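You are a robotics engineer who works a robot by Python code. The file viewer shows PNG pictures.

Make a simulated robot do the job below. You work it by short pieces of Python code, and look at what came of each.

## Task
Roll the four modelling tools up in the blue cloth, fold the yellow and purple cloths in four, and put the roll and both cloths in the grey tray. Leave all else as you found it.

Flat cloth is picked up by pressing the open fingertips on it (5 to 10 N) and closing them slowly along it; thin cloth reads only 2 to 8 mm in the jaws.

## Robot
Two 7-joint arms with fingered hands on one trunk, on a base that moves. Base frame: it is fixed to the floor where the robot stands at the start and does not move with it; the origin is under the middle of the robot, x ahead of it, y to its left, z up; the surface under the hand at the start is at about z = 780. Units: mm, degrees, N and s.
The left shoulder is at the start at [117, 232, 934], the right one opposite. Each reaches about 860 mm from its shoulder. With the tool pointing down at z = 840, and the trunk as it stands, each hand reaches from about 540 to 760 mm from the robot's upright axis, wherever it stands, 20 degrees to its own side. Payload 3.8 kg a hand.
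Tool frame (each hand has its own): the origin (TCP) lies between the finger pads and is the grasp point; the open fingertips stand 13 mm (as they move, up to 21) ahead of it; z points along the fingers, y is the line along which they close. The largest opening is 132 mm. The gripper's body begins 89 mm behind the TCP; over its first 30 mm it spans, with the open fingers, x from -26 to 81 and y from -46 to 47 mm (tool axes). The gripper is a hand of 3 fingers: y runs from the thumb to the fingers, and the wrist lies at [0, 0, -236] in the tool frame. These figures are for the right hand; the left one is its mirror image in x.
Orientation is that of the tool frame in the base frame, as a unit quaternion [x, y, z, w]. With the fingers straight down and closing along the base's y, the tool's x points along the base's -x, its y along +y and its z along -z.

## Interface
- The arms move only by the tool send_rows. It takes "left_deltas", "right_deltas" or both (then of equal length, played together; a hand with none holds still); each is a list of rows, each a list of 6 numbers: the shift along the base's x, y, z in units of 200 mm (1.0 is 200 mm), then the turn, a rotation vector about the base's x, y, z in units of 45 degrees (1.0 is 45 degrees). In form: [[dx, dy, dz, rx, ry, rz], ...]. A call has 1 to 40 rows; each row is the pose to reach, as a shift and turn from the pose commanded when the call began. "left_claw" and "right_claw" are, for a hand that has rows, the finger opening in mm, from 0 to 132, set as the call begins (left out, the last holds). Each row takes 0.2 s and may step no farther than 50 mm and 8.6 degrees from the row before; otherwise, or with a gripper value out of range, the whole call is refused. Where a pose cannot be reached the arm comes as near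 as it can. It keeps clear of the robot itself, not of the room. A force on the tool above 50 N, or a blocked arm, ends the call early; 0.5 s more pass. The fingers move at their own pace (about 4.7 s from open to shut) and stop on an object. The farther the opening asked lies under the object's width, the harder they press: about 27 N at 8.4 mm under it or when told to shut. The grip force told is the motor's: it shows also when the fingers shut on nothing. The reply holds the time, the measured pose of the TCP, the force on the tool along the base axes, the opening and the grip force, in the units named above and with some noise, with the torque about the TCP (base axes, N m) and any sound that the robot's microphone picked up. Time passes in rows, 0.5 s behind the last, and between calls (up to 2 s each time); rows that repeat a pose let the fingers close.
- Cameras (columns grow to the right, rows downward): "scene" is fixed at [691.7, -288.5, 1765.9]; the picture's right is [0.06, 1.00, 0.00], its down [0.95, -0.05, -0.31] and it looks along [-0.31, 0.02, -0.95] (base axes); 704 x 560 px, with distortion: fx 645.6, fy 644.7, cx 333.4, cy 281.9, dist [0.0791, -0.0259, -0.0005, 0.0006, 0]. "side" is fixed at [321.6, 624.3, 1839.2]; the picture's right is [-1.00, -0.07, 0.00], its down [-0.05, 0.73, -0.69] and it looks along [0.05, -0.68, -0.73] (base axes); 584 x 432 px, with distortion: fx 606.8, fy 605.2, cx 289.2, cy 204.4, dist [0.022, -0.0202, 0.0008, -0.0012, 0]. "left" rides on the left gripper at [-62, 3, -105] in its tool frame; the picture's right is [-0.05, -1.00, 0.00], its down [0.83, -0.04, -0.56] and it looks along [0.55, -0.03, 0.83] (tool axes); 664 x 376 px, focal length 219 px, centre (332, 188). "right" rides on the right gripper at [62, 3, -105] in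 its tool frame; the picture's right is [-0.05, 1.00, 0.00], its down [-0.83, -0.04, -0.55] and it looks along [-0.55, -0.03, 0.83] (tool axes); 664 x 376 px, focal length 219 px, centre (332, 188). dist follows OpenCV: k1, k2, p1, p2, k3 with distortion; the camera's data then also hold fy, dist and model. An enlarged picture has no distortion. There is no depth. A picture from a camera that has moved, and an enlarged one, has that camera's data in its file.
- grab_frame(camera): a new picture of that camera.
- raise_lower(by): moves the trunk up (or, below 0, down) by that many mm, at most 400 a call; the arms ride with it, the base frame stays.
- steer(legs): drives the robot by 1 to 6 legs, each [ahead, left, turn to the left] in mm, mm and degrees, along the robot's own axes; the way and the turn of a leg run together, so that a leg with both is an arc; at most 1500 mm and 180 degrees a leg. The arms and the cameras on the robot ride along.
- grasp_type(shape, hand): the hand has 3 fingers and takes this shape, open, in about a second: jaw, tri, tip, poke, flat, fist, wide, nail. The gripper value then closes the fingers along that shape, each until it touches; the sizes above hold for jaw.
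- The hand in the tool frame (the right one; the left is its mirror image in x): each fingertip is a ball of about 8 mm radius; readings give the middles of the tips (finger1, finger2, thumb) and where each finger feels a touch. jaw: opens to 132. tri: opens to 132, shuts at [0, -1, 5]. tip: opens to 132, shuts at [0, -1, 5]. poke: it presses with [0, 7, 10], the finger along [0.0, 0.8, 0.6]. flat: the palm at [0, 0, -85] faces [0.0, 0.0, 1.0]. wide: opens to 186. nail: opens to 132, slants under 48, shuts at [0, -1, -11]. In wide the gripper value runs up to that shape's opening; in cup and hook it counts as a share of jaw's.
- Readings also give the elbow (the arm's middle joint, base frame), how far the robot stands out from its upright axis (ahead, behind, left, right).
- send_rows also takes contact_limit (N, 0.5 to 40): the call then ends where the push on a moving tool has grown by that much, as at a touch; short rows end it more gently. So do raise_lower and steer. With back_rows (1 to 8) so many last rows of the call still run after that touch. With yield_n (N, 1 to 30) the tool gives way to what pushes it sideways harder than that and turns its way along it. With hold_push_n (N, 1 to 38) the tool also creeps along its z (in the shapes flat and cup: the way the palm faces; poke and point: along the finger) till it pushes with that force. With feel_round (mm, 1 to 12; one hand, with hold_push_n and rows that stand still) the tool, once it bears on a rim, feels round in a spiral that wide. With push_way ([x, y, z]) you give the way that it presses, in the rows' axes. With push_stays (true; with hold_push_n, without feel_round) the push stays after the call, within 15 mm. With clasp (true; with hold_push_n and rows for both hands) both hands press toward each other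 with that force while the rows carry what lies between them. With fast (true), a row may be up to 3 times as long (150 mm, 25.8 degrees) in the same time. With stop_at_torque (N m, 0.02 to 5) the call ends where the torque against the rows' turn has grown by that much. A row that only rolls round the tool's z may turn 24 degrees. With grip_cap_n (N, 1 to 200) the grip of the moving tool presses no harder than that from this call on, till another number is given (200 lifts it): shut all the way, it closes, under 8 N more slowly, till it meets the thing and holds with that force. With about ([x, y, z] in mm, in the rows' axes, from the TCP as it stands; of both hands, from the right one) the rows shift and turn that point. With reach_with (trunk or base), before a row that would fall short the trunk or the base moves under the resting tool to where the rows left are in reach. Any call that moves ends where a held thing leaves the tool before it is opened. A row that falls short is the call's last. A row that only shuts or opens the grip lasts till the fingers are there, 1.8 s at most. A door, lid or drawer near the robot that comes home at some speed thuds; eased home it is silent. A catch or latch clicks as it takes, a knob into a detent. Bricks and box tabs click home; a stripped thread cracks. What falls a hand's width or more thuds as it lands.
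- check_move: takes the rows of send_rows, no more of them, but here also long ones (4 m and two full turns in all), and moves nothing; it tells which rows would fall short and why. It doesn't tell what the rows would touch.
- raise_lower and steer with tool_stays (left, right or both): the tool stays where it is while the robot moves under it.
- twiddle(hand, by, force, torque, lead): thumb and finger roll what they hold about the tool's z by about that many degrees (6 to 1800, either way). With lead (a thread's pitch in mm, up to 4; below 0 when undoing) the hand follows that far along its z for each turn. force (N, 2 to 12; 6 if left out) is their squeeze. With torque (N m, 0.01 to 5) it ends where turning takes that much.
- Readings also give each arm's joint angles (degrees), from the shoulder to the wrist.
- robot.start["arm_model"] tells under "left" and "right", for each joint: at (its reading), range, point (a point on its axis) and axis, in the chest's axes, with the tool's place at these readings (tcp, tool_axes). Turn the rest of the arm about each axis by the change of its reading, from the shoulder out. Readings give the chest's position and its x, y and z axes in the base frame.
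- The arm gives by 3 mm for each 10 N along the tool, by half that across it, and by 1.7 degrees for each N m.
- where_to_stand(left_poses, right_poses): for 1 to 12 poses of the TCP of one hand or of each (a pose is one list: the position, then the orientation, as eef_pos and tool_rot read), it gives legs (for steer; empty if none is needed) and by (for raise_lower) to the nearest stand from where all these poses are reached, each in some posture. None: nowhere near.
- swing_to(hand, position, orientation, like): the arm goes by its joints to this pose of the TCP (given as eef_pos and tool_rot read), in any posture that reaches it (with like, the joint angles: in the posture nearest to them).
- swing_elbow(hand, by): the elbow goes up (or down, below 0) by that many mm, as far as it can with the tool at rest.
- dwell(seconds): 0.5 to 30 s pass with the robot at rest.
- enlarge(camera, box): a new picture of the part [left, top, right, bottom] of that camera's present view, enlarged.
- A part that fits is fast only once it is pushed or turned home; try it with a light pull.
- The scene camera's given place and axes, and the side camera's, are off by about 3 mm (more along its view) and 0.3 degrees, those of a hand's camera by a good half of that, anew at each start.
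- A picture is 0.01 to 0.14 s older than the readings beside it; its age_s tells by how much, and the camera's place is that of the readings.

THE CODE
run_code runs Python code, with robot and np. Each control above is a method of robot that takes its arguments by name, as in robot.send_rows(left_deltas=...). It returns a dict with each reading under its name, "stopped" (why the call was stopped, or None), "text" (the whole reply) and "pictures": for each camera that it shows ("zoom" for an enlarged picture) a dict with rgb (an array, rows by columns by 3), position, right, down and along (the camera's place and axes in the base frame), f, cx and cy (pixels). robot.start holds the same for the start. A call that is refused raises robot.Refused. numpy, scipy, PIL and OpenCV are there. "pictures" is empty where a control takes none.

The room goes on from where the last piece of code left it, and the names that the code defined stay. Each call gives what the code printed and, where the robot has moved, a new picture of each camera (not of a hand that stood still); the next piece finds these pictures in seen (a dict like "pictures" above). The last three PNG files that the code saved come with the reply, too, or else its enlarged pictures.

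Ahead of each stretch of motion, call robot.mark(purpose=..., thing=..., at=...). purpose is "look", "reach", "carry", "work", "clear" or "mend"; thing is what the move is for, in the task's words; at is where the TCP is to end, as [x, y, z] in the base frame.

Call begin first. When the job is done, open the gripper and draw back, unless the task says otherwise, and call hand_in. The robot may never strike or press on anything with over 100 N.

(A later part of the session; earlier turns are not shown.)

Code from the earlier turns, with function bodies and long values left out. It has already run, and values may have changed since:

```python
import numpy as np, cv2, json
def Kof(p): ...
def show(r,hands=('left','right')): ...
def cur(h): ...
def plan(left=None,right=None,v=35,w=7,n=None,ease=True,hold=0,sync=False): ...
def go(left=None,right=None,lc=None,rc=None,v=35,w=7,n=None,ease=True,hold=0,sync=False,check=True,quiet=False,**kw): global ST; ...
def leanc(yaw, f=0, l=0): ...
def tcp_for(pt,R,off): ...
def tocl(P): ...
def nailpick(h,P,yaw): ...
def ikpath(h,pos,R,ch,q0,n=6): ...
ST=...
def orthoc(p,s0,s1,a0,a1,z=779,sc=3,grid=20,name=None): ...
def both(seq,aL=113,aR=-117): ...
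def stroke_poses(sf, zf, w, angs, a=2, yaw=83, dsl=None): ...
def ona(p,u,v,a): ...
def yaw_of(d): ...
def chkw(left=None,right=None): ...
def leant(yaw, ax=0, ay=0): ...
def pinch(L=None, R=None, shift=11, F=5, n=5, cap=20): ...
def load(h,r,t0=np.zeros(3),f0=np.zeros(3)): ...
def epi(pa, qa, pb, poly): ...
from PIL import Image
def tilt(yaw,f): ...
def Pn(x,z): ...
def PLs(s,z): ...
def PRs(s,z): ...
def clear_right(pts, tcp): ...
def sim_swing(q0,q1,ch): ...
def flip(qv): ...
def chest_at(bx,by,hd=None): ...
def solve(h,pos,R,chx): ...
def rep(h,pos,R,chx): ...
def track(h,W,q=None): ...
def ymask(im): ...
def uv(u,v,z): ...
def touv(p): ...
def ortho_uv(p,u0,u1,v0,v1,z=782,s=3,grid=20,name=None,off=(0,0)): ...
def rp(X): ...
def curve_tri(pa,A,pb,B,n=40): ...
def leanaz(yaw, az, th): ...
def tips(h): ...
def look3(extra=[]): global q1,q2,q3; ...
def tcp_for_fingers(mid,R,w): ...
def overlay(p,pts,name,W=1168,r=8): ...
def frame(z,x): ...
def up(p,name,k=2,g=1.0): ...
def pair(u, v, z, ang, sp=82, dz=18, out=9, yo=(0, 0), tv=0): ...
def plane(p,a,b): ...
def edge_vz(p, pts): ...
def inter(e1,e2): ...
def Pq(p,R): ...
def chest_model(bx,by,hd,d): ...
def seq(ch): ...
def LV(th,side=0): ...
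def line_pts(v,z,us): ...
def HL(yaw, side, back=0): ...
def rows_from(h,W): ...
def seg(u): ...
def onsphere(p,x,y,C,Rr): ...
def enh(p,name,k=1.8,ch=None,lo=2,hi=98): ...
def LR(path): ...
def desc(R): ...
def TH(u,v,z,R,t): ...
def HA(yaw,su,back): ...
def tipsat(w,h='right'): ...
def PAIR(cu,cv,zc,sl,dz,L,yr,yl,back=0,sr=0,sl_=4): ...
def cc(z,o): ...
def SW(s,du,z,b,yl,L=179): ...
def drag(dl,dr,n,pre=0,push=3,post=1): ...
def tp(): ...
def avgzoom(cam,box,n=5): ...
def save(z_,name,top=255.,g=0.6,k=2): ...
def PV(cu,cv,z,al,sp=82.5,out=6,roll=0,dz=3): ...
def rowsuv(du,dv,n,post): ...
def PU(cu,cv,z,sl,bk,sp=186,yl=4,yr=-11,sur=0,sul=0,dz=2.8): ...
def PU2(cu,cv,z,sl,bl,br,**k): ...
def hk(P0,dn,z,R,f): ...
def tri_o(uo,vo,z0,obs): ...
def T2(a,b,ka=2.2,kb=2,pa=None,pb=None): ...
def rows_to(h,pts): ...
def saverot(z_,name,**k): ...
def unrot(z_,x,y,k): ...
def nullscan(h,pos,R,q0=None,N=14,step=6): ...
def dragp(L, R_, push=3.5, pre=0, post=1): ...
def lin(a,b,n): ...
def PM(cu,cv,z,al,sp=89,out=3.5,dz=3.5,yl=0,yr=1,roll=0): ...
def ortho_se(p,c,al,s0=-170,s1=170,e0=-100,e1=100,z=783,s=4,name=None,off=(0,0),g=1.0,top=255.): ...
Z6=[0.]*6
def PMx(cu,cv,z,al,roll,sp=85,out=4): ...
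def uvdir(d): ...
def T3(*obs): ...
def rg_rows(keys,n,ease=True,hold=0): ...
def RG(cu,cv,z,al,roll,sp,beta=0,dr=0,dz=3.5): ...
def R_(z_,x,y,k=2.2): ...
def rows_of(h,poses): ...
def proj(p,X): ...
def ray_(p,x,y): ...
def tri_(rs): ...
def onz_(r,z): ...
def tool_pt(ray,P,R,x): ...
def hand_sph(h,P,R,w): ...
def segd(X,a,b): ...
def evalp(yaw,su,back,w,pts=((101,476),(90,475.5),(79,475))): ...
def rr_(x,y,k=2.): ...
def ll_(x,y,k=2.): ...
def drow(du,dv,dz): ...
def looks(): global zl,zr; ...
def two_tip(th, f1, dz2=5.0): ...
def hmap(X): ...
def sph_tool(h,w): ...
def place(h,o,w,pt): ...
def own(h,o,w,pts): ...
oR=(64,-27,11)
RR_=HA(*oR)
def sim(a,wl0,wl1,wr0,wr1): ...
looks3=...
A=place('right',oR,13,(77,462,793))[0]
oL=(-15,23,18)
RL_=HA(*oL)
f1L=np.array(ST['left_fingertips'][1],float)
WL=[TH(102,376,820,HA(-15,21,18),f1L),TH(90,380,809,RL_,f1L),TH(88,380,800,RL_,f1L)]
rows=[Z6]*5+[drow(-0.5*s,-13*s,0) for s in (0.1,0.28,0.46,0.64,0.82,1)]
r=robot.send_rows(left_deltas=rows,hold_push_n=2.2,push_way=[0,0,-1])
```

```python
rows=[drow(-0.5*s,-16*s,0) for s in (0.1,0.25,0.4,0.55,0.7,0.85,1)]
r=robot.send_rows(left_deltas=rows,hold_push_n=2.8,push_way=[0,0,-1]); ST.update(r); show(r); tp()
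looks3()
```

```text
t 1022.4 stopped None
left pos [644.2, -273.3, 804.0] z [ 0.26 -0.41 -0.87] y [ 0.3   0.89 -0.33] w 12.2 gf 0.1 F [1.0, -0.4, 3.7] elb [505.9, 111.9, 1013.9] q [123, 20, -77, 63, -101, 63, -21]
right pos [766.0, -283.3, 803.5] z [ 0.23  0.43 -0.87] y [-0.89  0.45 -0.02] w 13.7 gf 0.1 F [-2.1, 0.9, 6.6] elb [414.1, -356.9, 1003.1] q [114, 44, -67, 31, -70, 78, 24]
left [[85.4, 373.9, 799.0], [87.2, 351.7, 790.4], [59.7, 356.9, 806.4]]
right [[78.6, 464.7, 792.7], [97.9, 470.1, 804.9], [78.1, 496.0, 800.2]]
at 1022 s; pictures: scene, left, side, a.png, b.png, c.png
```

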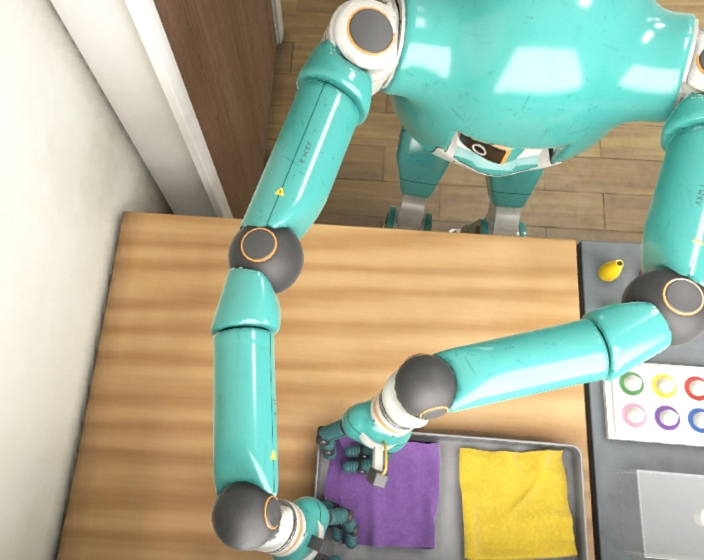

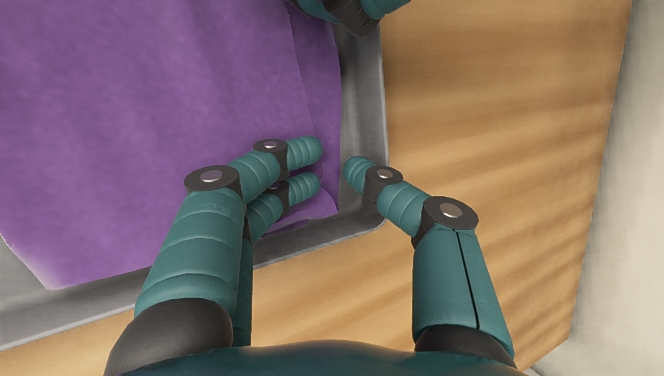

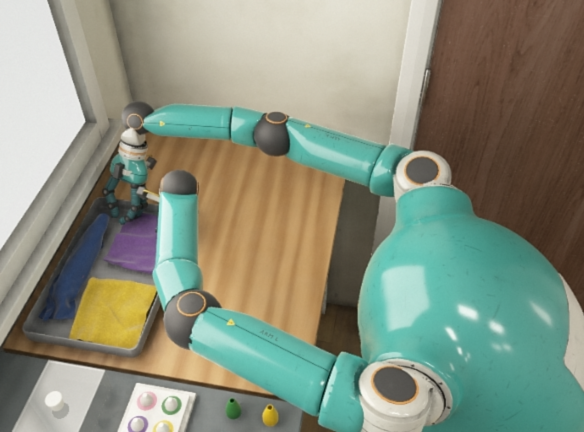

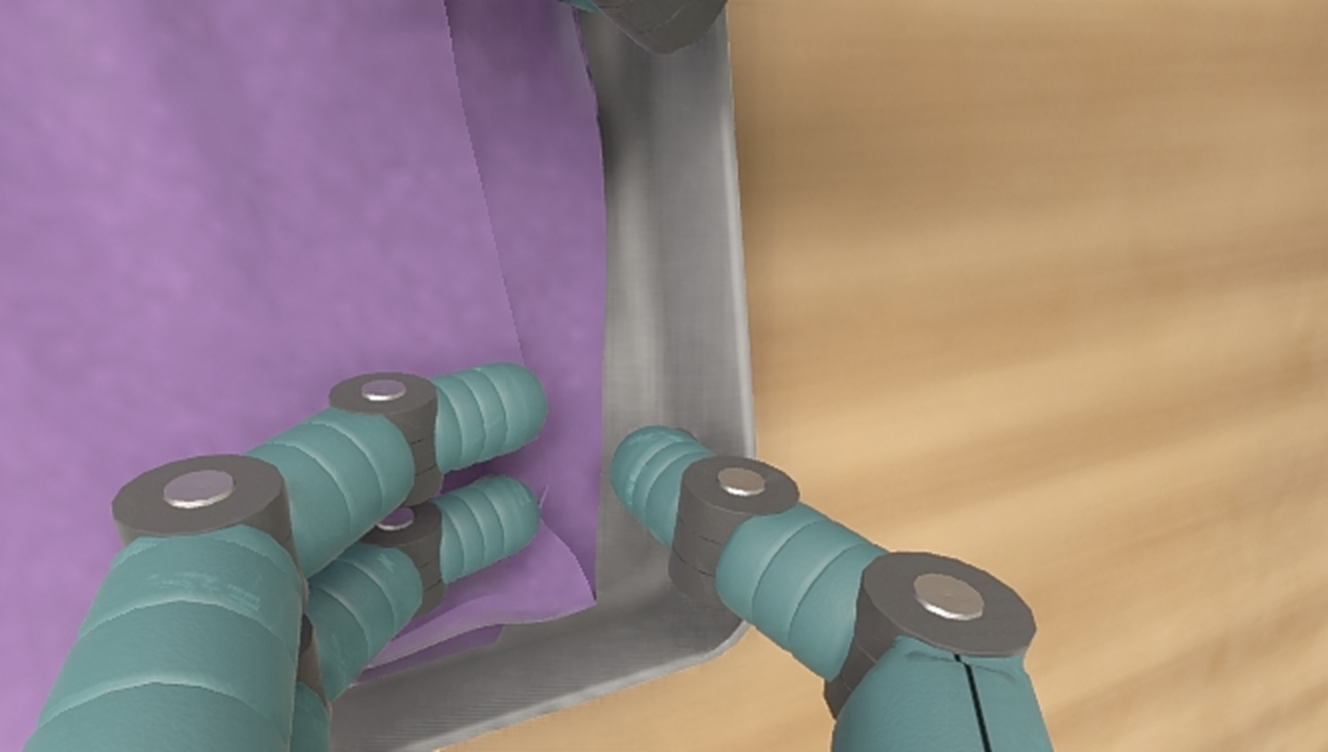

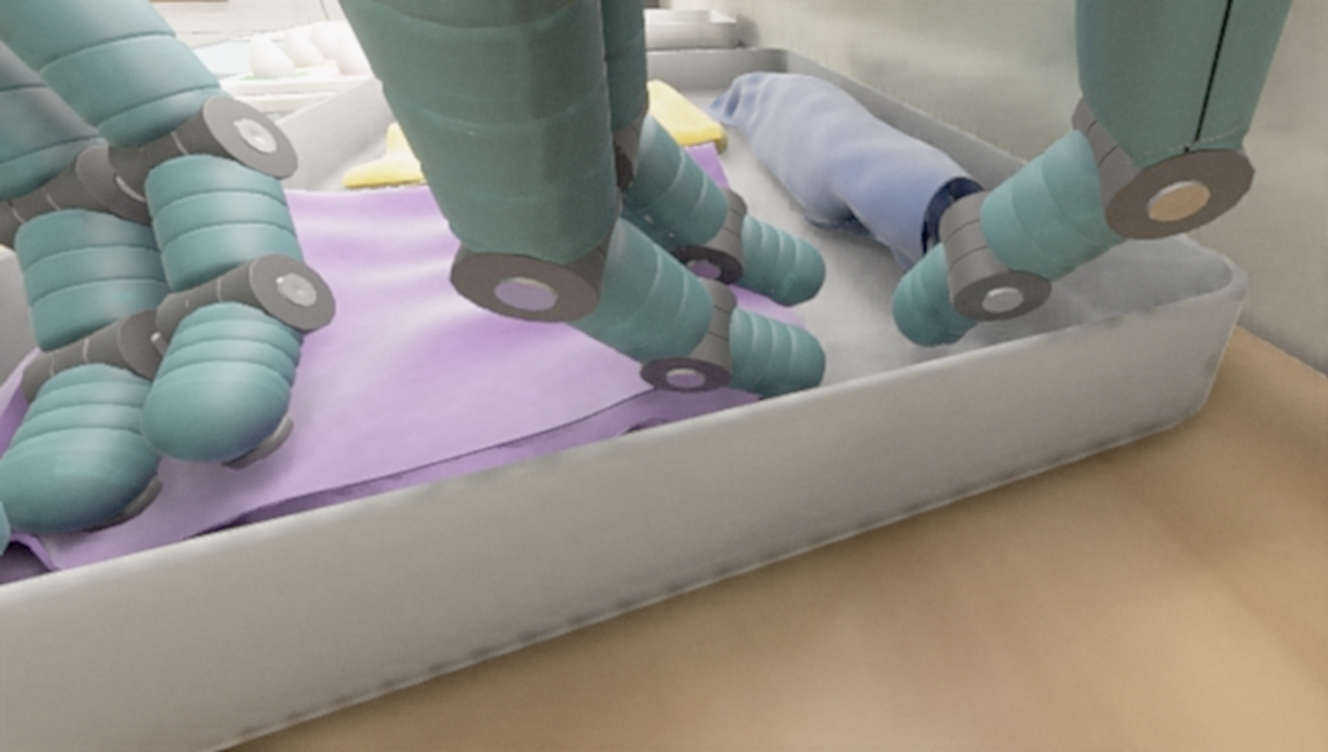

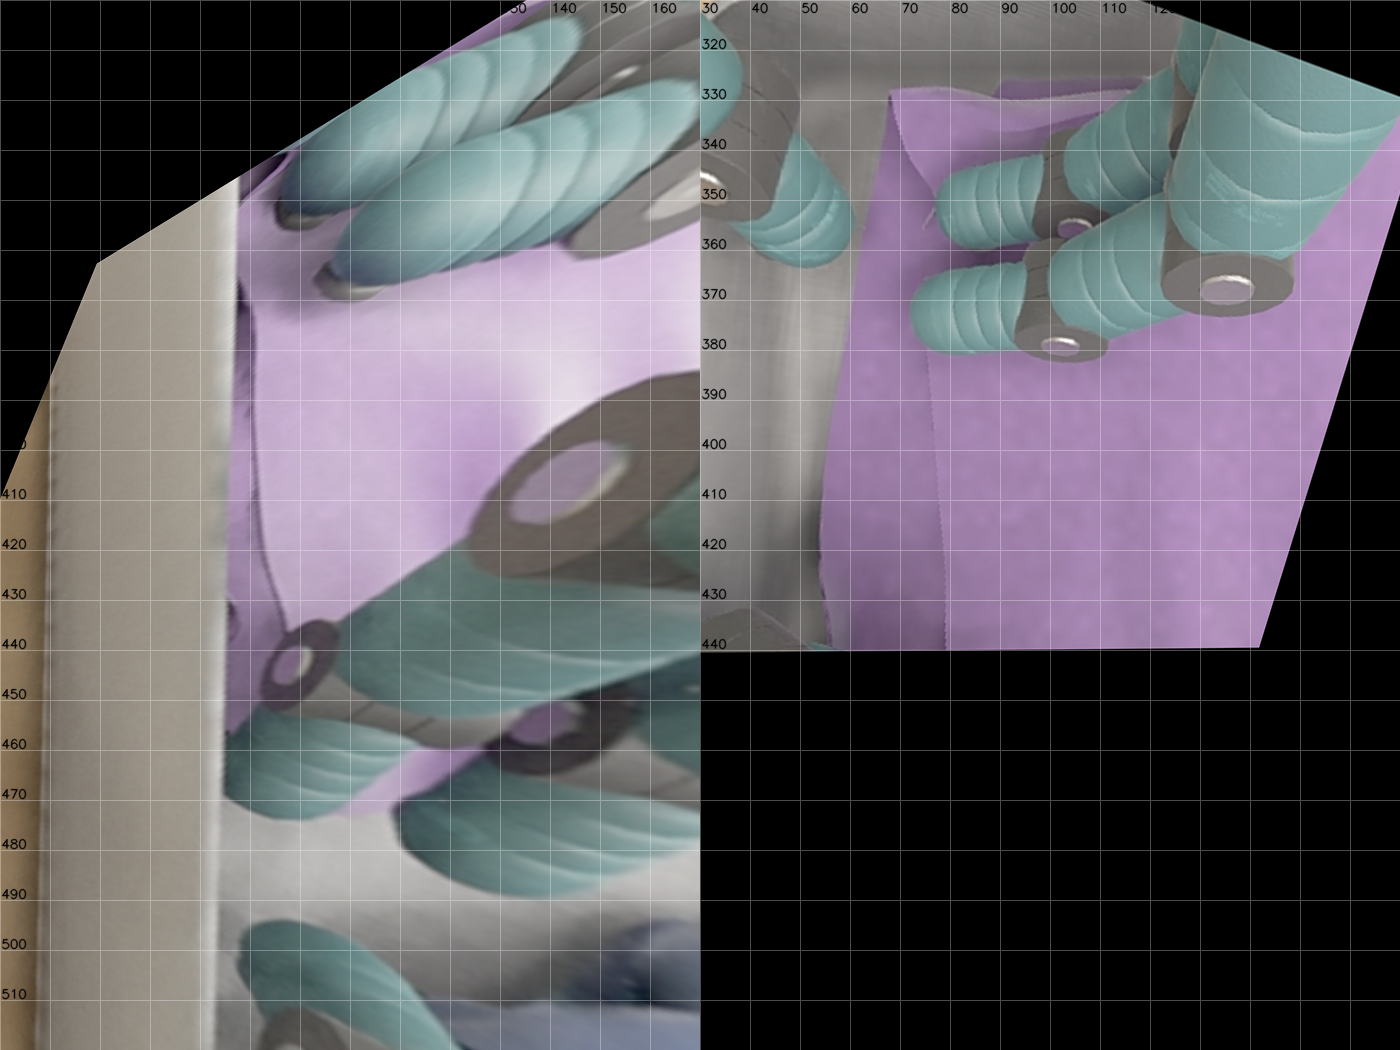

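```python
L=[drow(0,0,0)]*2+[drow(1*s,11*s,0) for s in (0.15,0.4,0.65,0.9,1)]+[drow(1,11,3),drow(1,11,9),drow(3,10,18),drow(8,8,28),drow(14,5,36),drow(18,3,40)]
Rr_=[drow(0,0,z) for z in (4,10,17,24,30,35,39,42,44,45,45,45,45)]
a=dict(left_deltas=L,right_deltas=Rr_); t=robot.check_move(**a)['text']; s_=np.array(sim(a,12,12,14,14)); print(t[:22],s_.min(0))
if 'every row is in reach' in t:
    robot.mark(purpose='mend',thing='purple cloth',at=[float(x) for x in cur('left')[0]+uvdir([1,11])])
    r=robot.send_rows(**a); ST.update(r); show(r); tp()
    zl=avgzoom('left',[60,0,420,280],n=5); save(zl,'a.png',k=2.0,g=0.7)
    zr=avgzoom('right',[240,40,600,290],n=5); saverot(zr,'b.png',k=2.0,g=0.6)
    f=lambda z_:ortho_uv(dict(z_,rgb=(np.clip(z_['rgb']/255,0,1)**0.6*255).astype(np.uint8)),30,170,310,520,z=787,s=5,grid=10)
    Image.fromarray(np.hstack([f(zr),f(zl)])).save('c.png')
```

```text
every row is in reach
 [ 29   6   9 788 782]
t 1025.5 stopped None
left pos [649.8, -255.8, 841.6] z [ 0.26 -0.41 -0.87] y [ 0.3   0.89 -0.33] w 11.9 gf 0.1 F [-0.4, 0.1, -0.7] elb [512.0, 130.1, 1034.0] q [126, 24, -75, 66, -99, 66, -22]
right pos [766.9, -283.5, 843.5] z [ 0.23  0.43 -0.87] y [-0.89  0.45 -0.02] w 12.6 gf 0.0 F [-0.6, 0.3, -0.3] elb [414.9, -353.9, 1023.9] q [118, 45, -67, 30, -70, 82, 25]
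left [[103.4, 377.3, 836.6], [105.2, 355.1, 828.0], [77.7, 360.3, 844.0]]
right [[77.7, 465.3, 832.6], [97.8, 471.0, 844.9], [78.1, 497.0, 840.2]]
at 1025 s; pictures: scene, right, left, side, a.png, b.png, c.png
```

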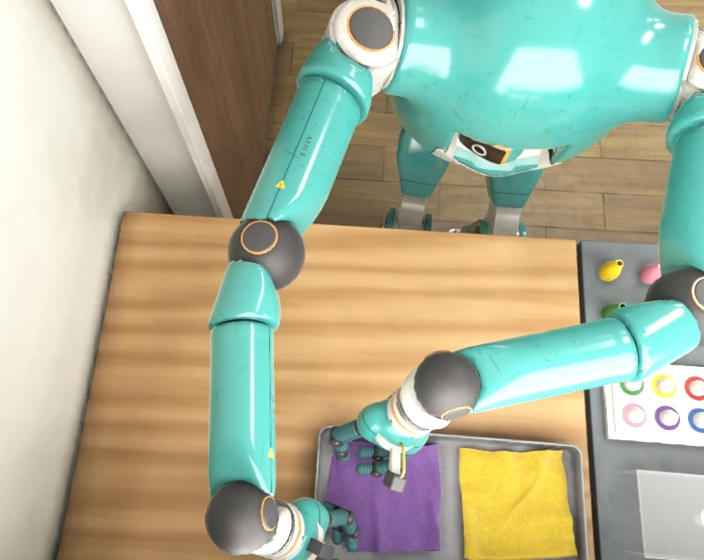

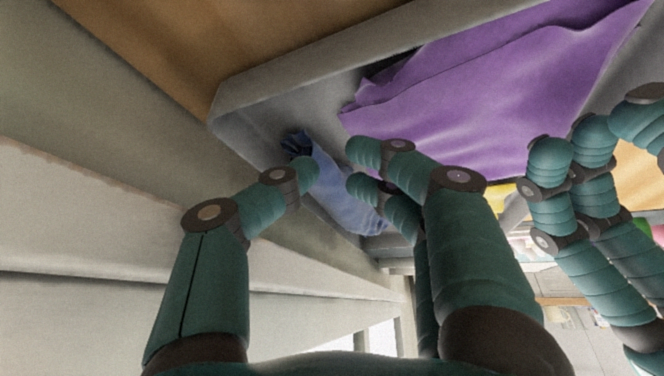

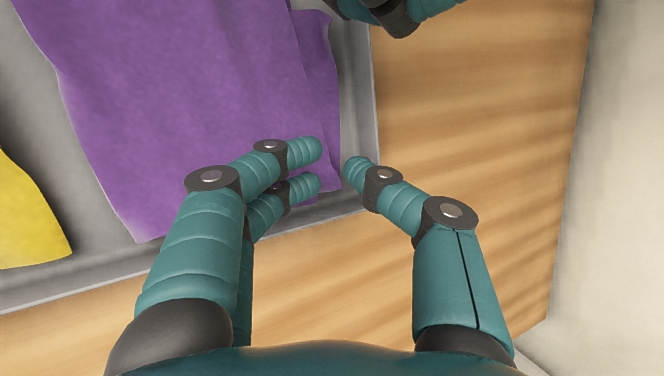

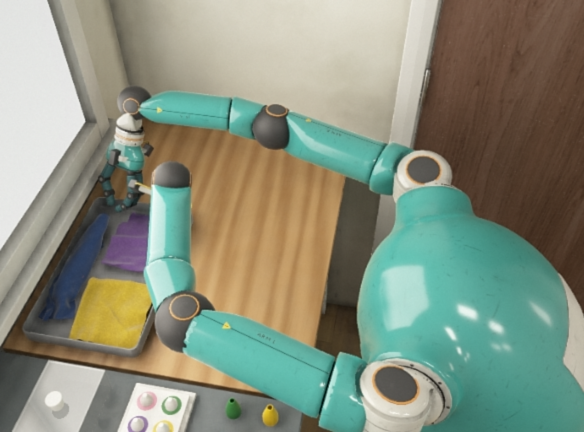

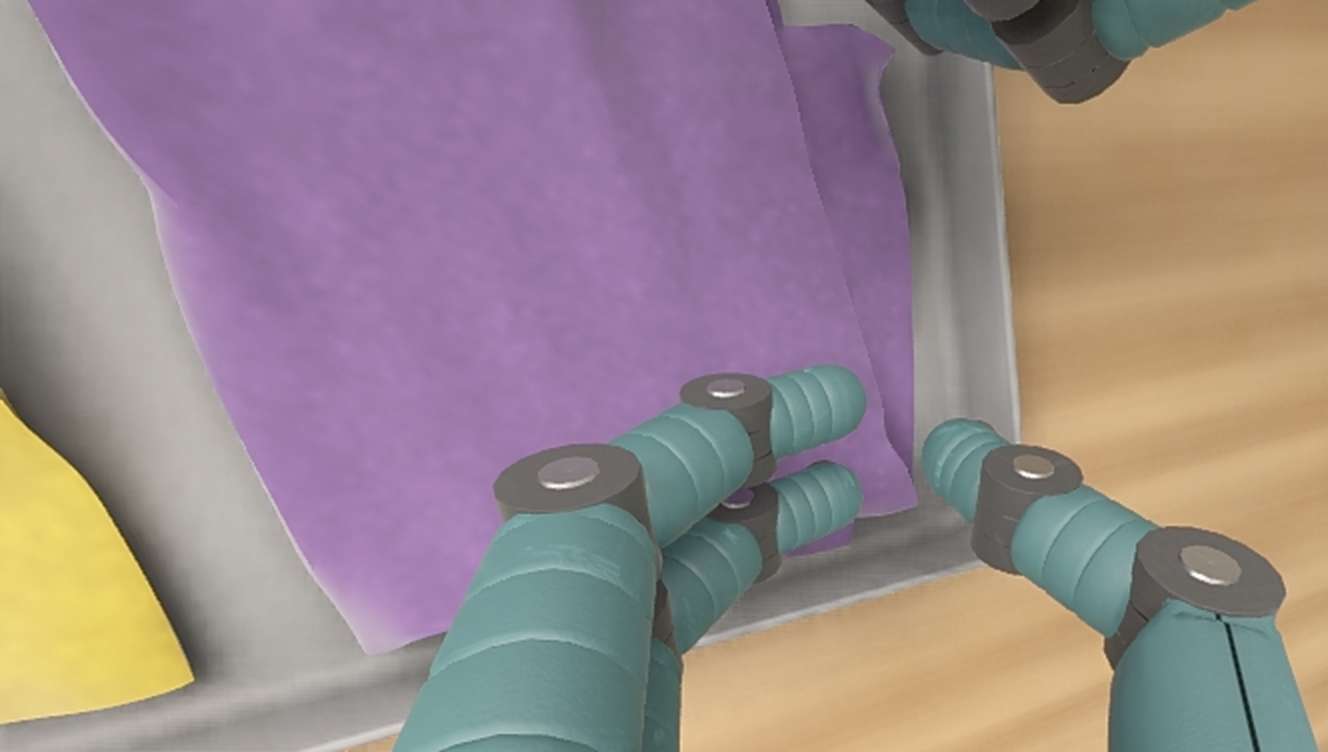

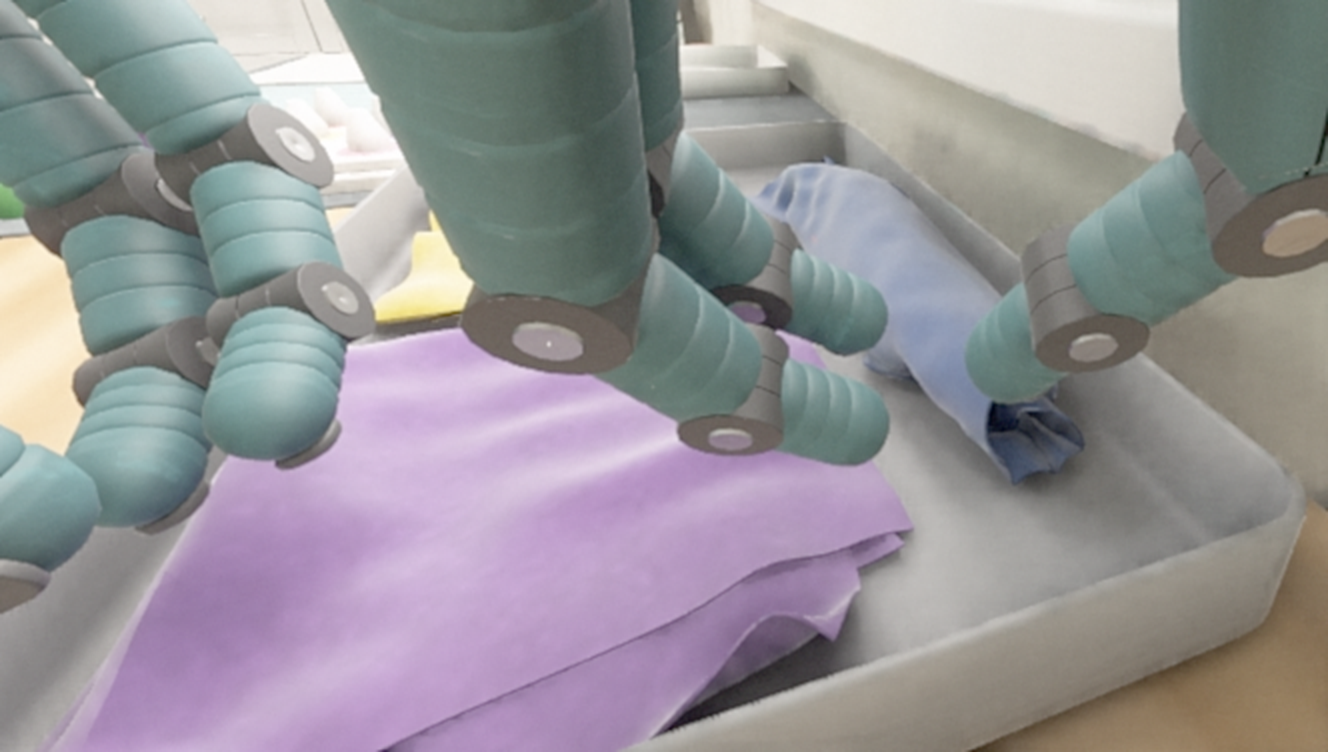

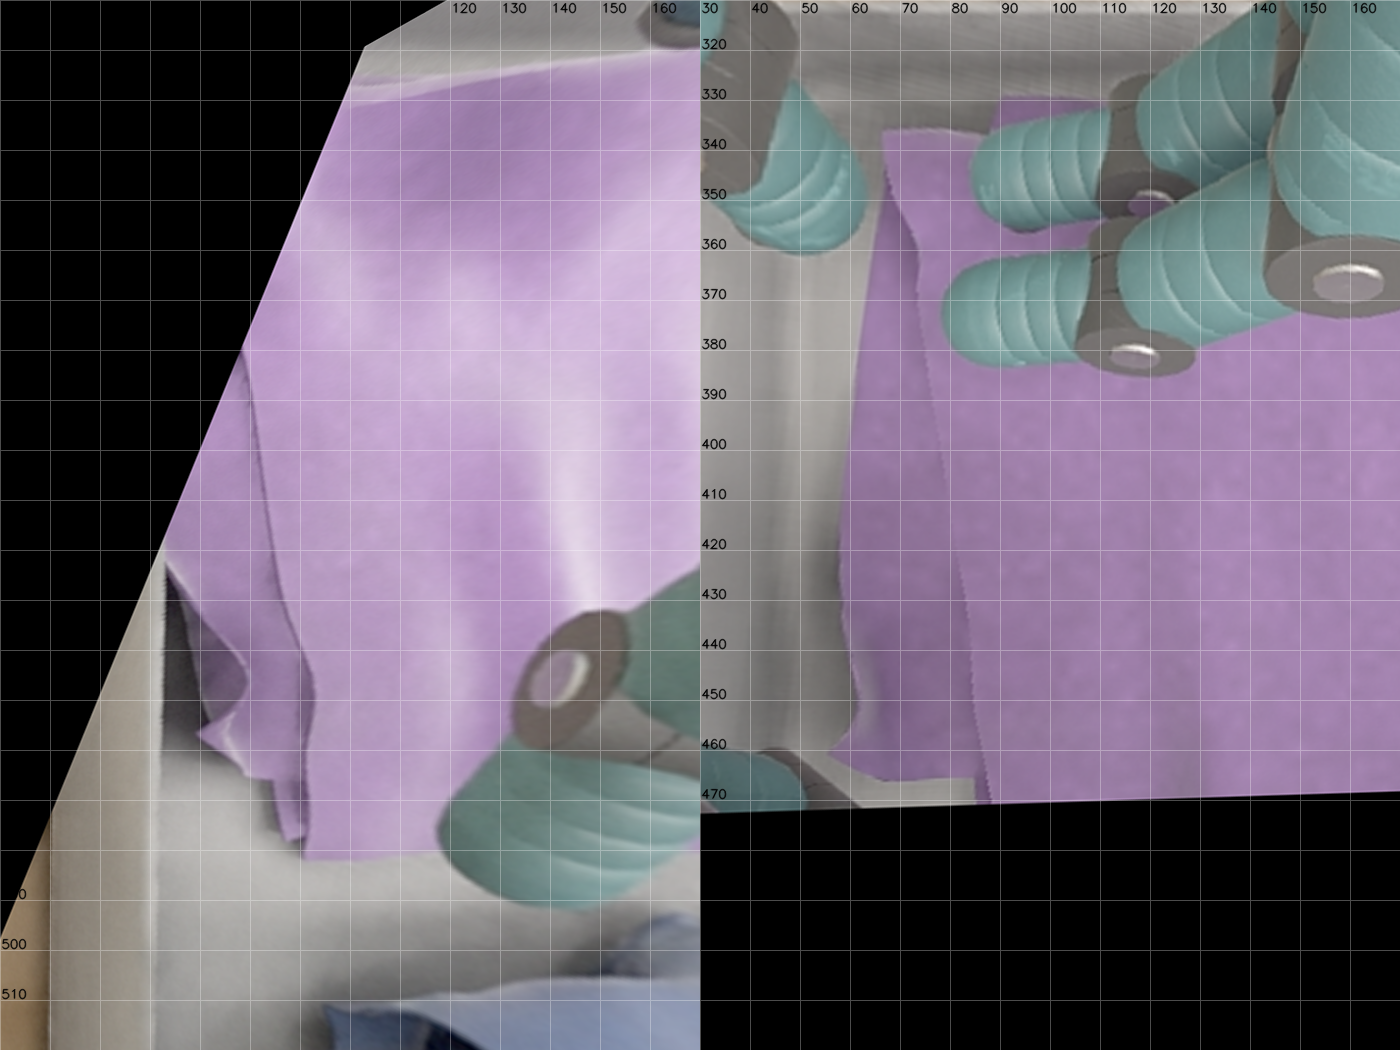

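```python
H_,W_=zr['rgb'].shape[:2]
print('T_R',tri_([ll_(895,50),rr_(836,640)]),'B_R',onz_(rr_(914,528),786),'T_L',onz_(rr_(904,546),785))
f1R=np.array(ST['right_fingertips'][0],float); f1L=np.array(ST['left_fingertips'][1],float)
WR=[TH(76,456,815,RR_,f1R),TH(75,452,798,RR_,f1R)]
WL=[TH(100,366,822,RL_,f1L),TH(96,372,812,RL_,f1L)]
a=plan(WL,WR,8,4,None,True,0,True); s_=np.array(sim(a,12,12,14,14)); print(s_.min(0))
if s_[:,:3].min()>7:
    robot.mark(purpose='reach',thing='purple cloth',at=[float(x) for x in WR[-1][0]])
    r=go(left=WL,right=WR,v=8,w=4,sync=True,quiet=True)
    rows=[Z6]*5+[drow(0,11*s,0) for s in (0.12,0.37,0.62,0.87,1,1)]
    robot.mark(purpose='work',thing='purple cloth',at=[float(x) for x in cur('right')[0]+uvdir([0,11])+[0,0,-5]])
    r=robot.send_rows(right_deltas=rows,hold_push_n=7,push_way=[0,0,-1],push_stays=True); ST.update(r); show(r); tp()
    looks3()
```

```text
T_R (array([ 60.4, 455.2, 798.4]), [0.1, 0.1]) B_R [ 91.2 482. ] T_L [ 87.8 478.1]
[ 20  12  20 790 804]
t 1029.6 stopped None
left pos [665.0, -267.2, 826.3] z [ 0.24 -0.42 -0.87] y [ 0.31  0.89 -0.34] w 11.9 gf 0.0 F [-0.2, -0.1, -0.4] elb [505.9, 112.8, 1022.1] q [124, 20, -74, 58, -98, 64, -28]
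right pos [762.4, -285.4, 803.7] z [ 0.24  0.42 -0.87] y [-0.89  0.45 -0.03] w 13.3 gf 0.0 F [-3.0, 0.1, 6.8] elb [408.0, -367.9, 1002.2] q [113, 47, -67, 35, -71, 77, 26]
left [[93.8, 393.8, 821.1], [95.7, 371.5, 812.6], [68.3, 376.7, 828.9]]
right [[75.5, 460.2, 793.5], [95.3, 466.7, 804.9], [75.6, 492.8, 800.6]]
at 1030 s; pictures: scene, right, left, side, a.png, b.png, c.png
```

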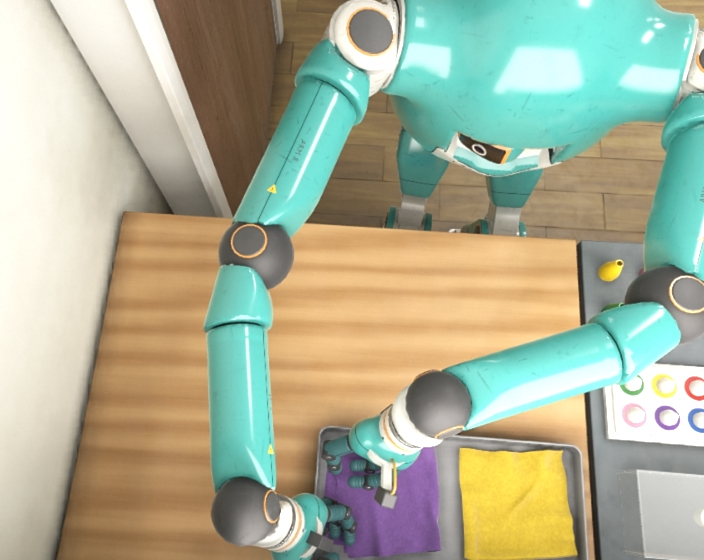

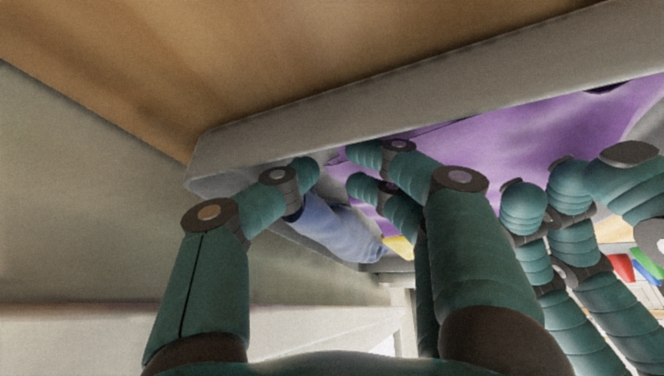

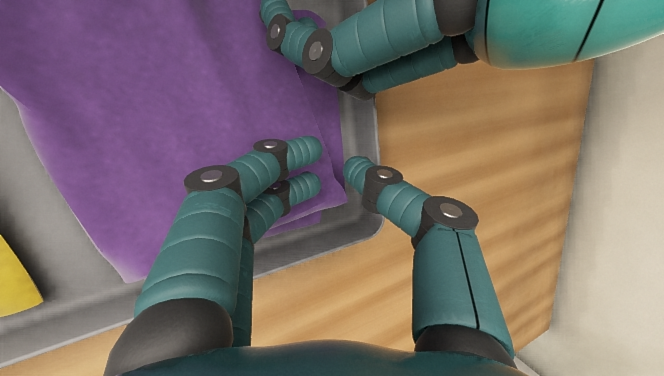

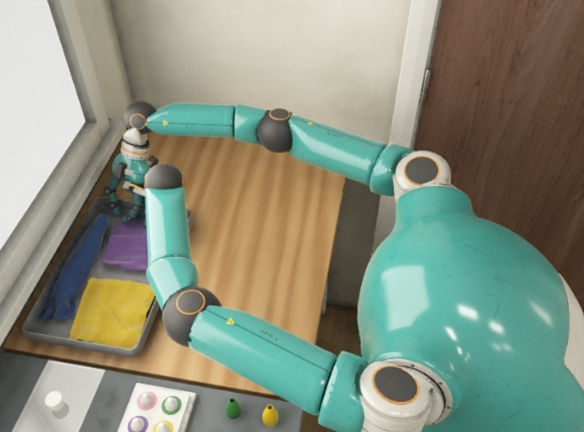

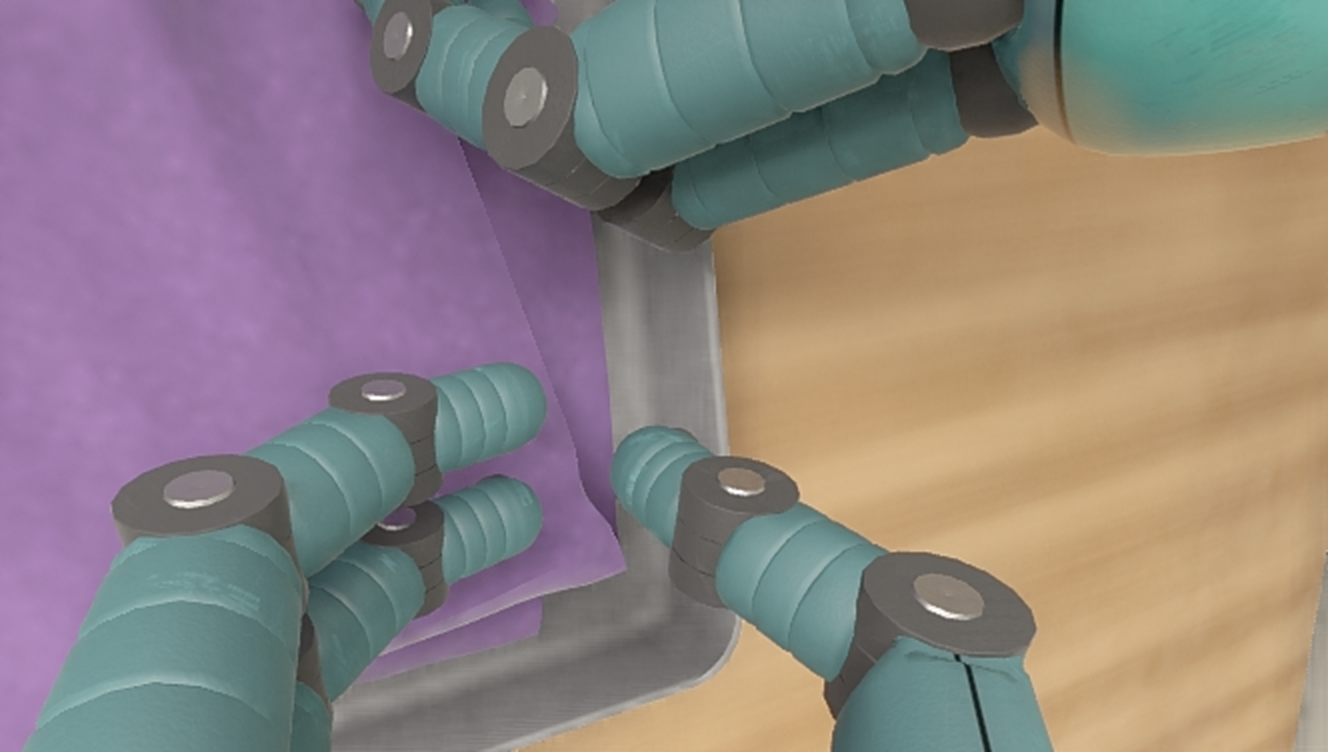

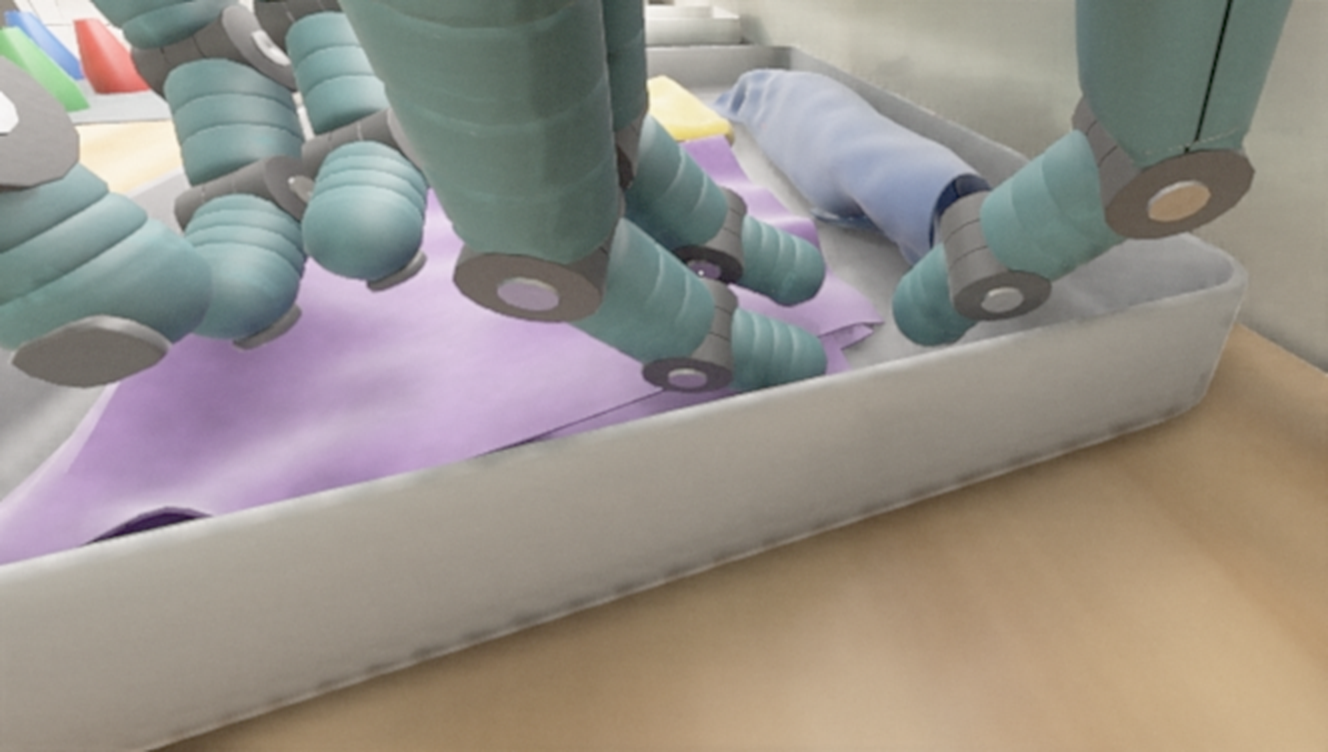

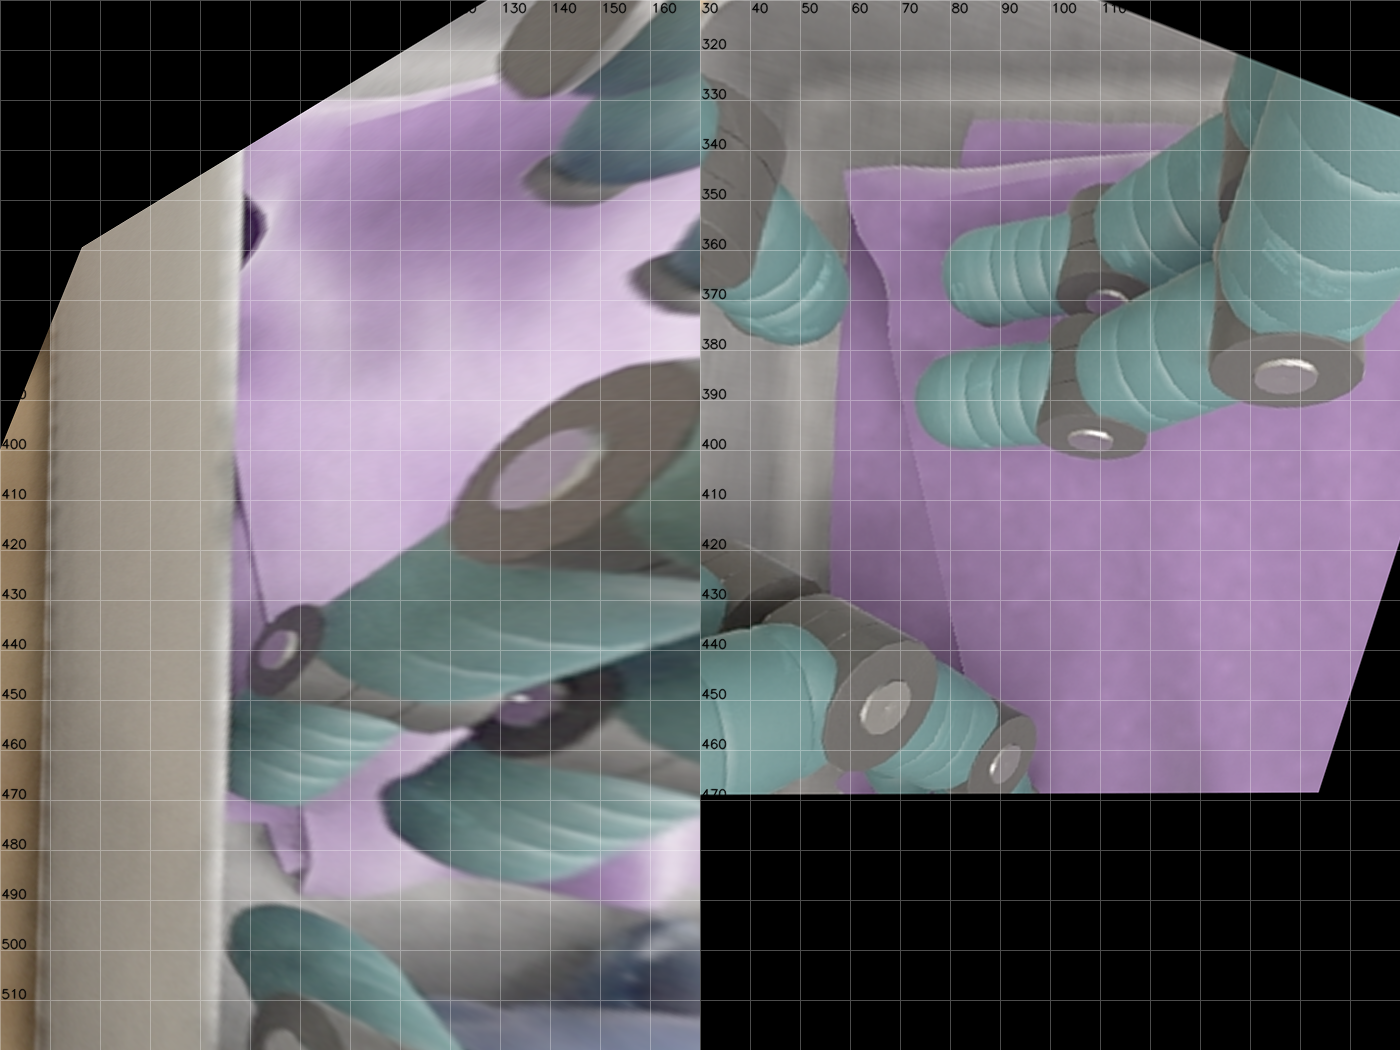

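```python
f1L=np.array(ST['left_fingertips'][1],float)
WL=[TH(90,379,802,RL_,f1L),TH(88.5,380,795.5,RL_,f1L),TH(88,378,793.6,RL_,f1L),TH(87.5,371,793.2,RL_,f1L),TH(87,363,793,RL_,f1L)]
robot.mark(purpose='work',thing='purple cloth',at=[float(x) for x in WL[-1][0]])
r=go(left=WL,v=3.2,w=4); tp(); print(r['right_wrist_force'])
looks3()
```

```text
t 1032.6 stopped None
left pos [654.4, -275.4, 806.5] z [ 0.25 -0.42 -0.87] y [ 0.3   0.89 -0.34] w 11.9 gf 0.1 F [-0.2, -0.1, -0.5] elb [504.0, 108.1, 1012.9] q [123, 19, -76, 59, -100, 62, -25]
  >> ["left joints allow a turn about the tool's z of: [140.0, -200.0]", 'stops so far: 2']
left [[84.4, 384.2, 801.3], [86.2, 361.9, 792.8], [58.9, 367.3, 809.1]]
right [[75.6, 460.6, 793.7], [95.5, 467.1, 805.1], [75.7, 493.1, 800.8]]
[-2.1, -0.1, 6.5]
at 1033 s; pictures: scene, left, side, a.png, b.png, c.png
```

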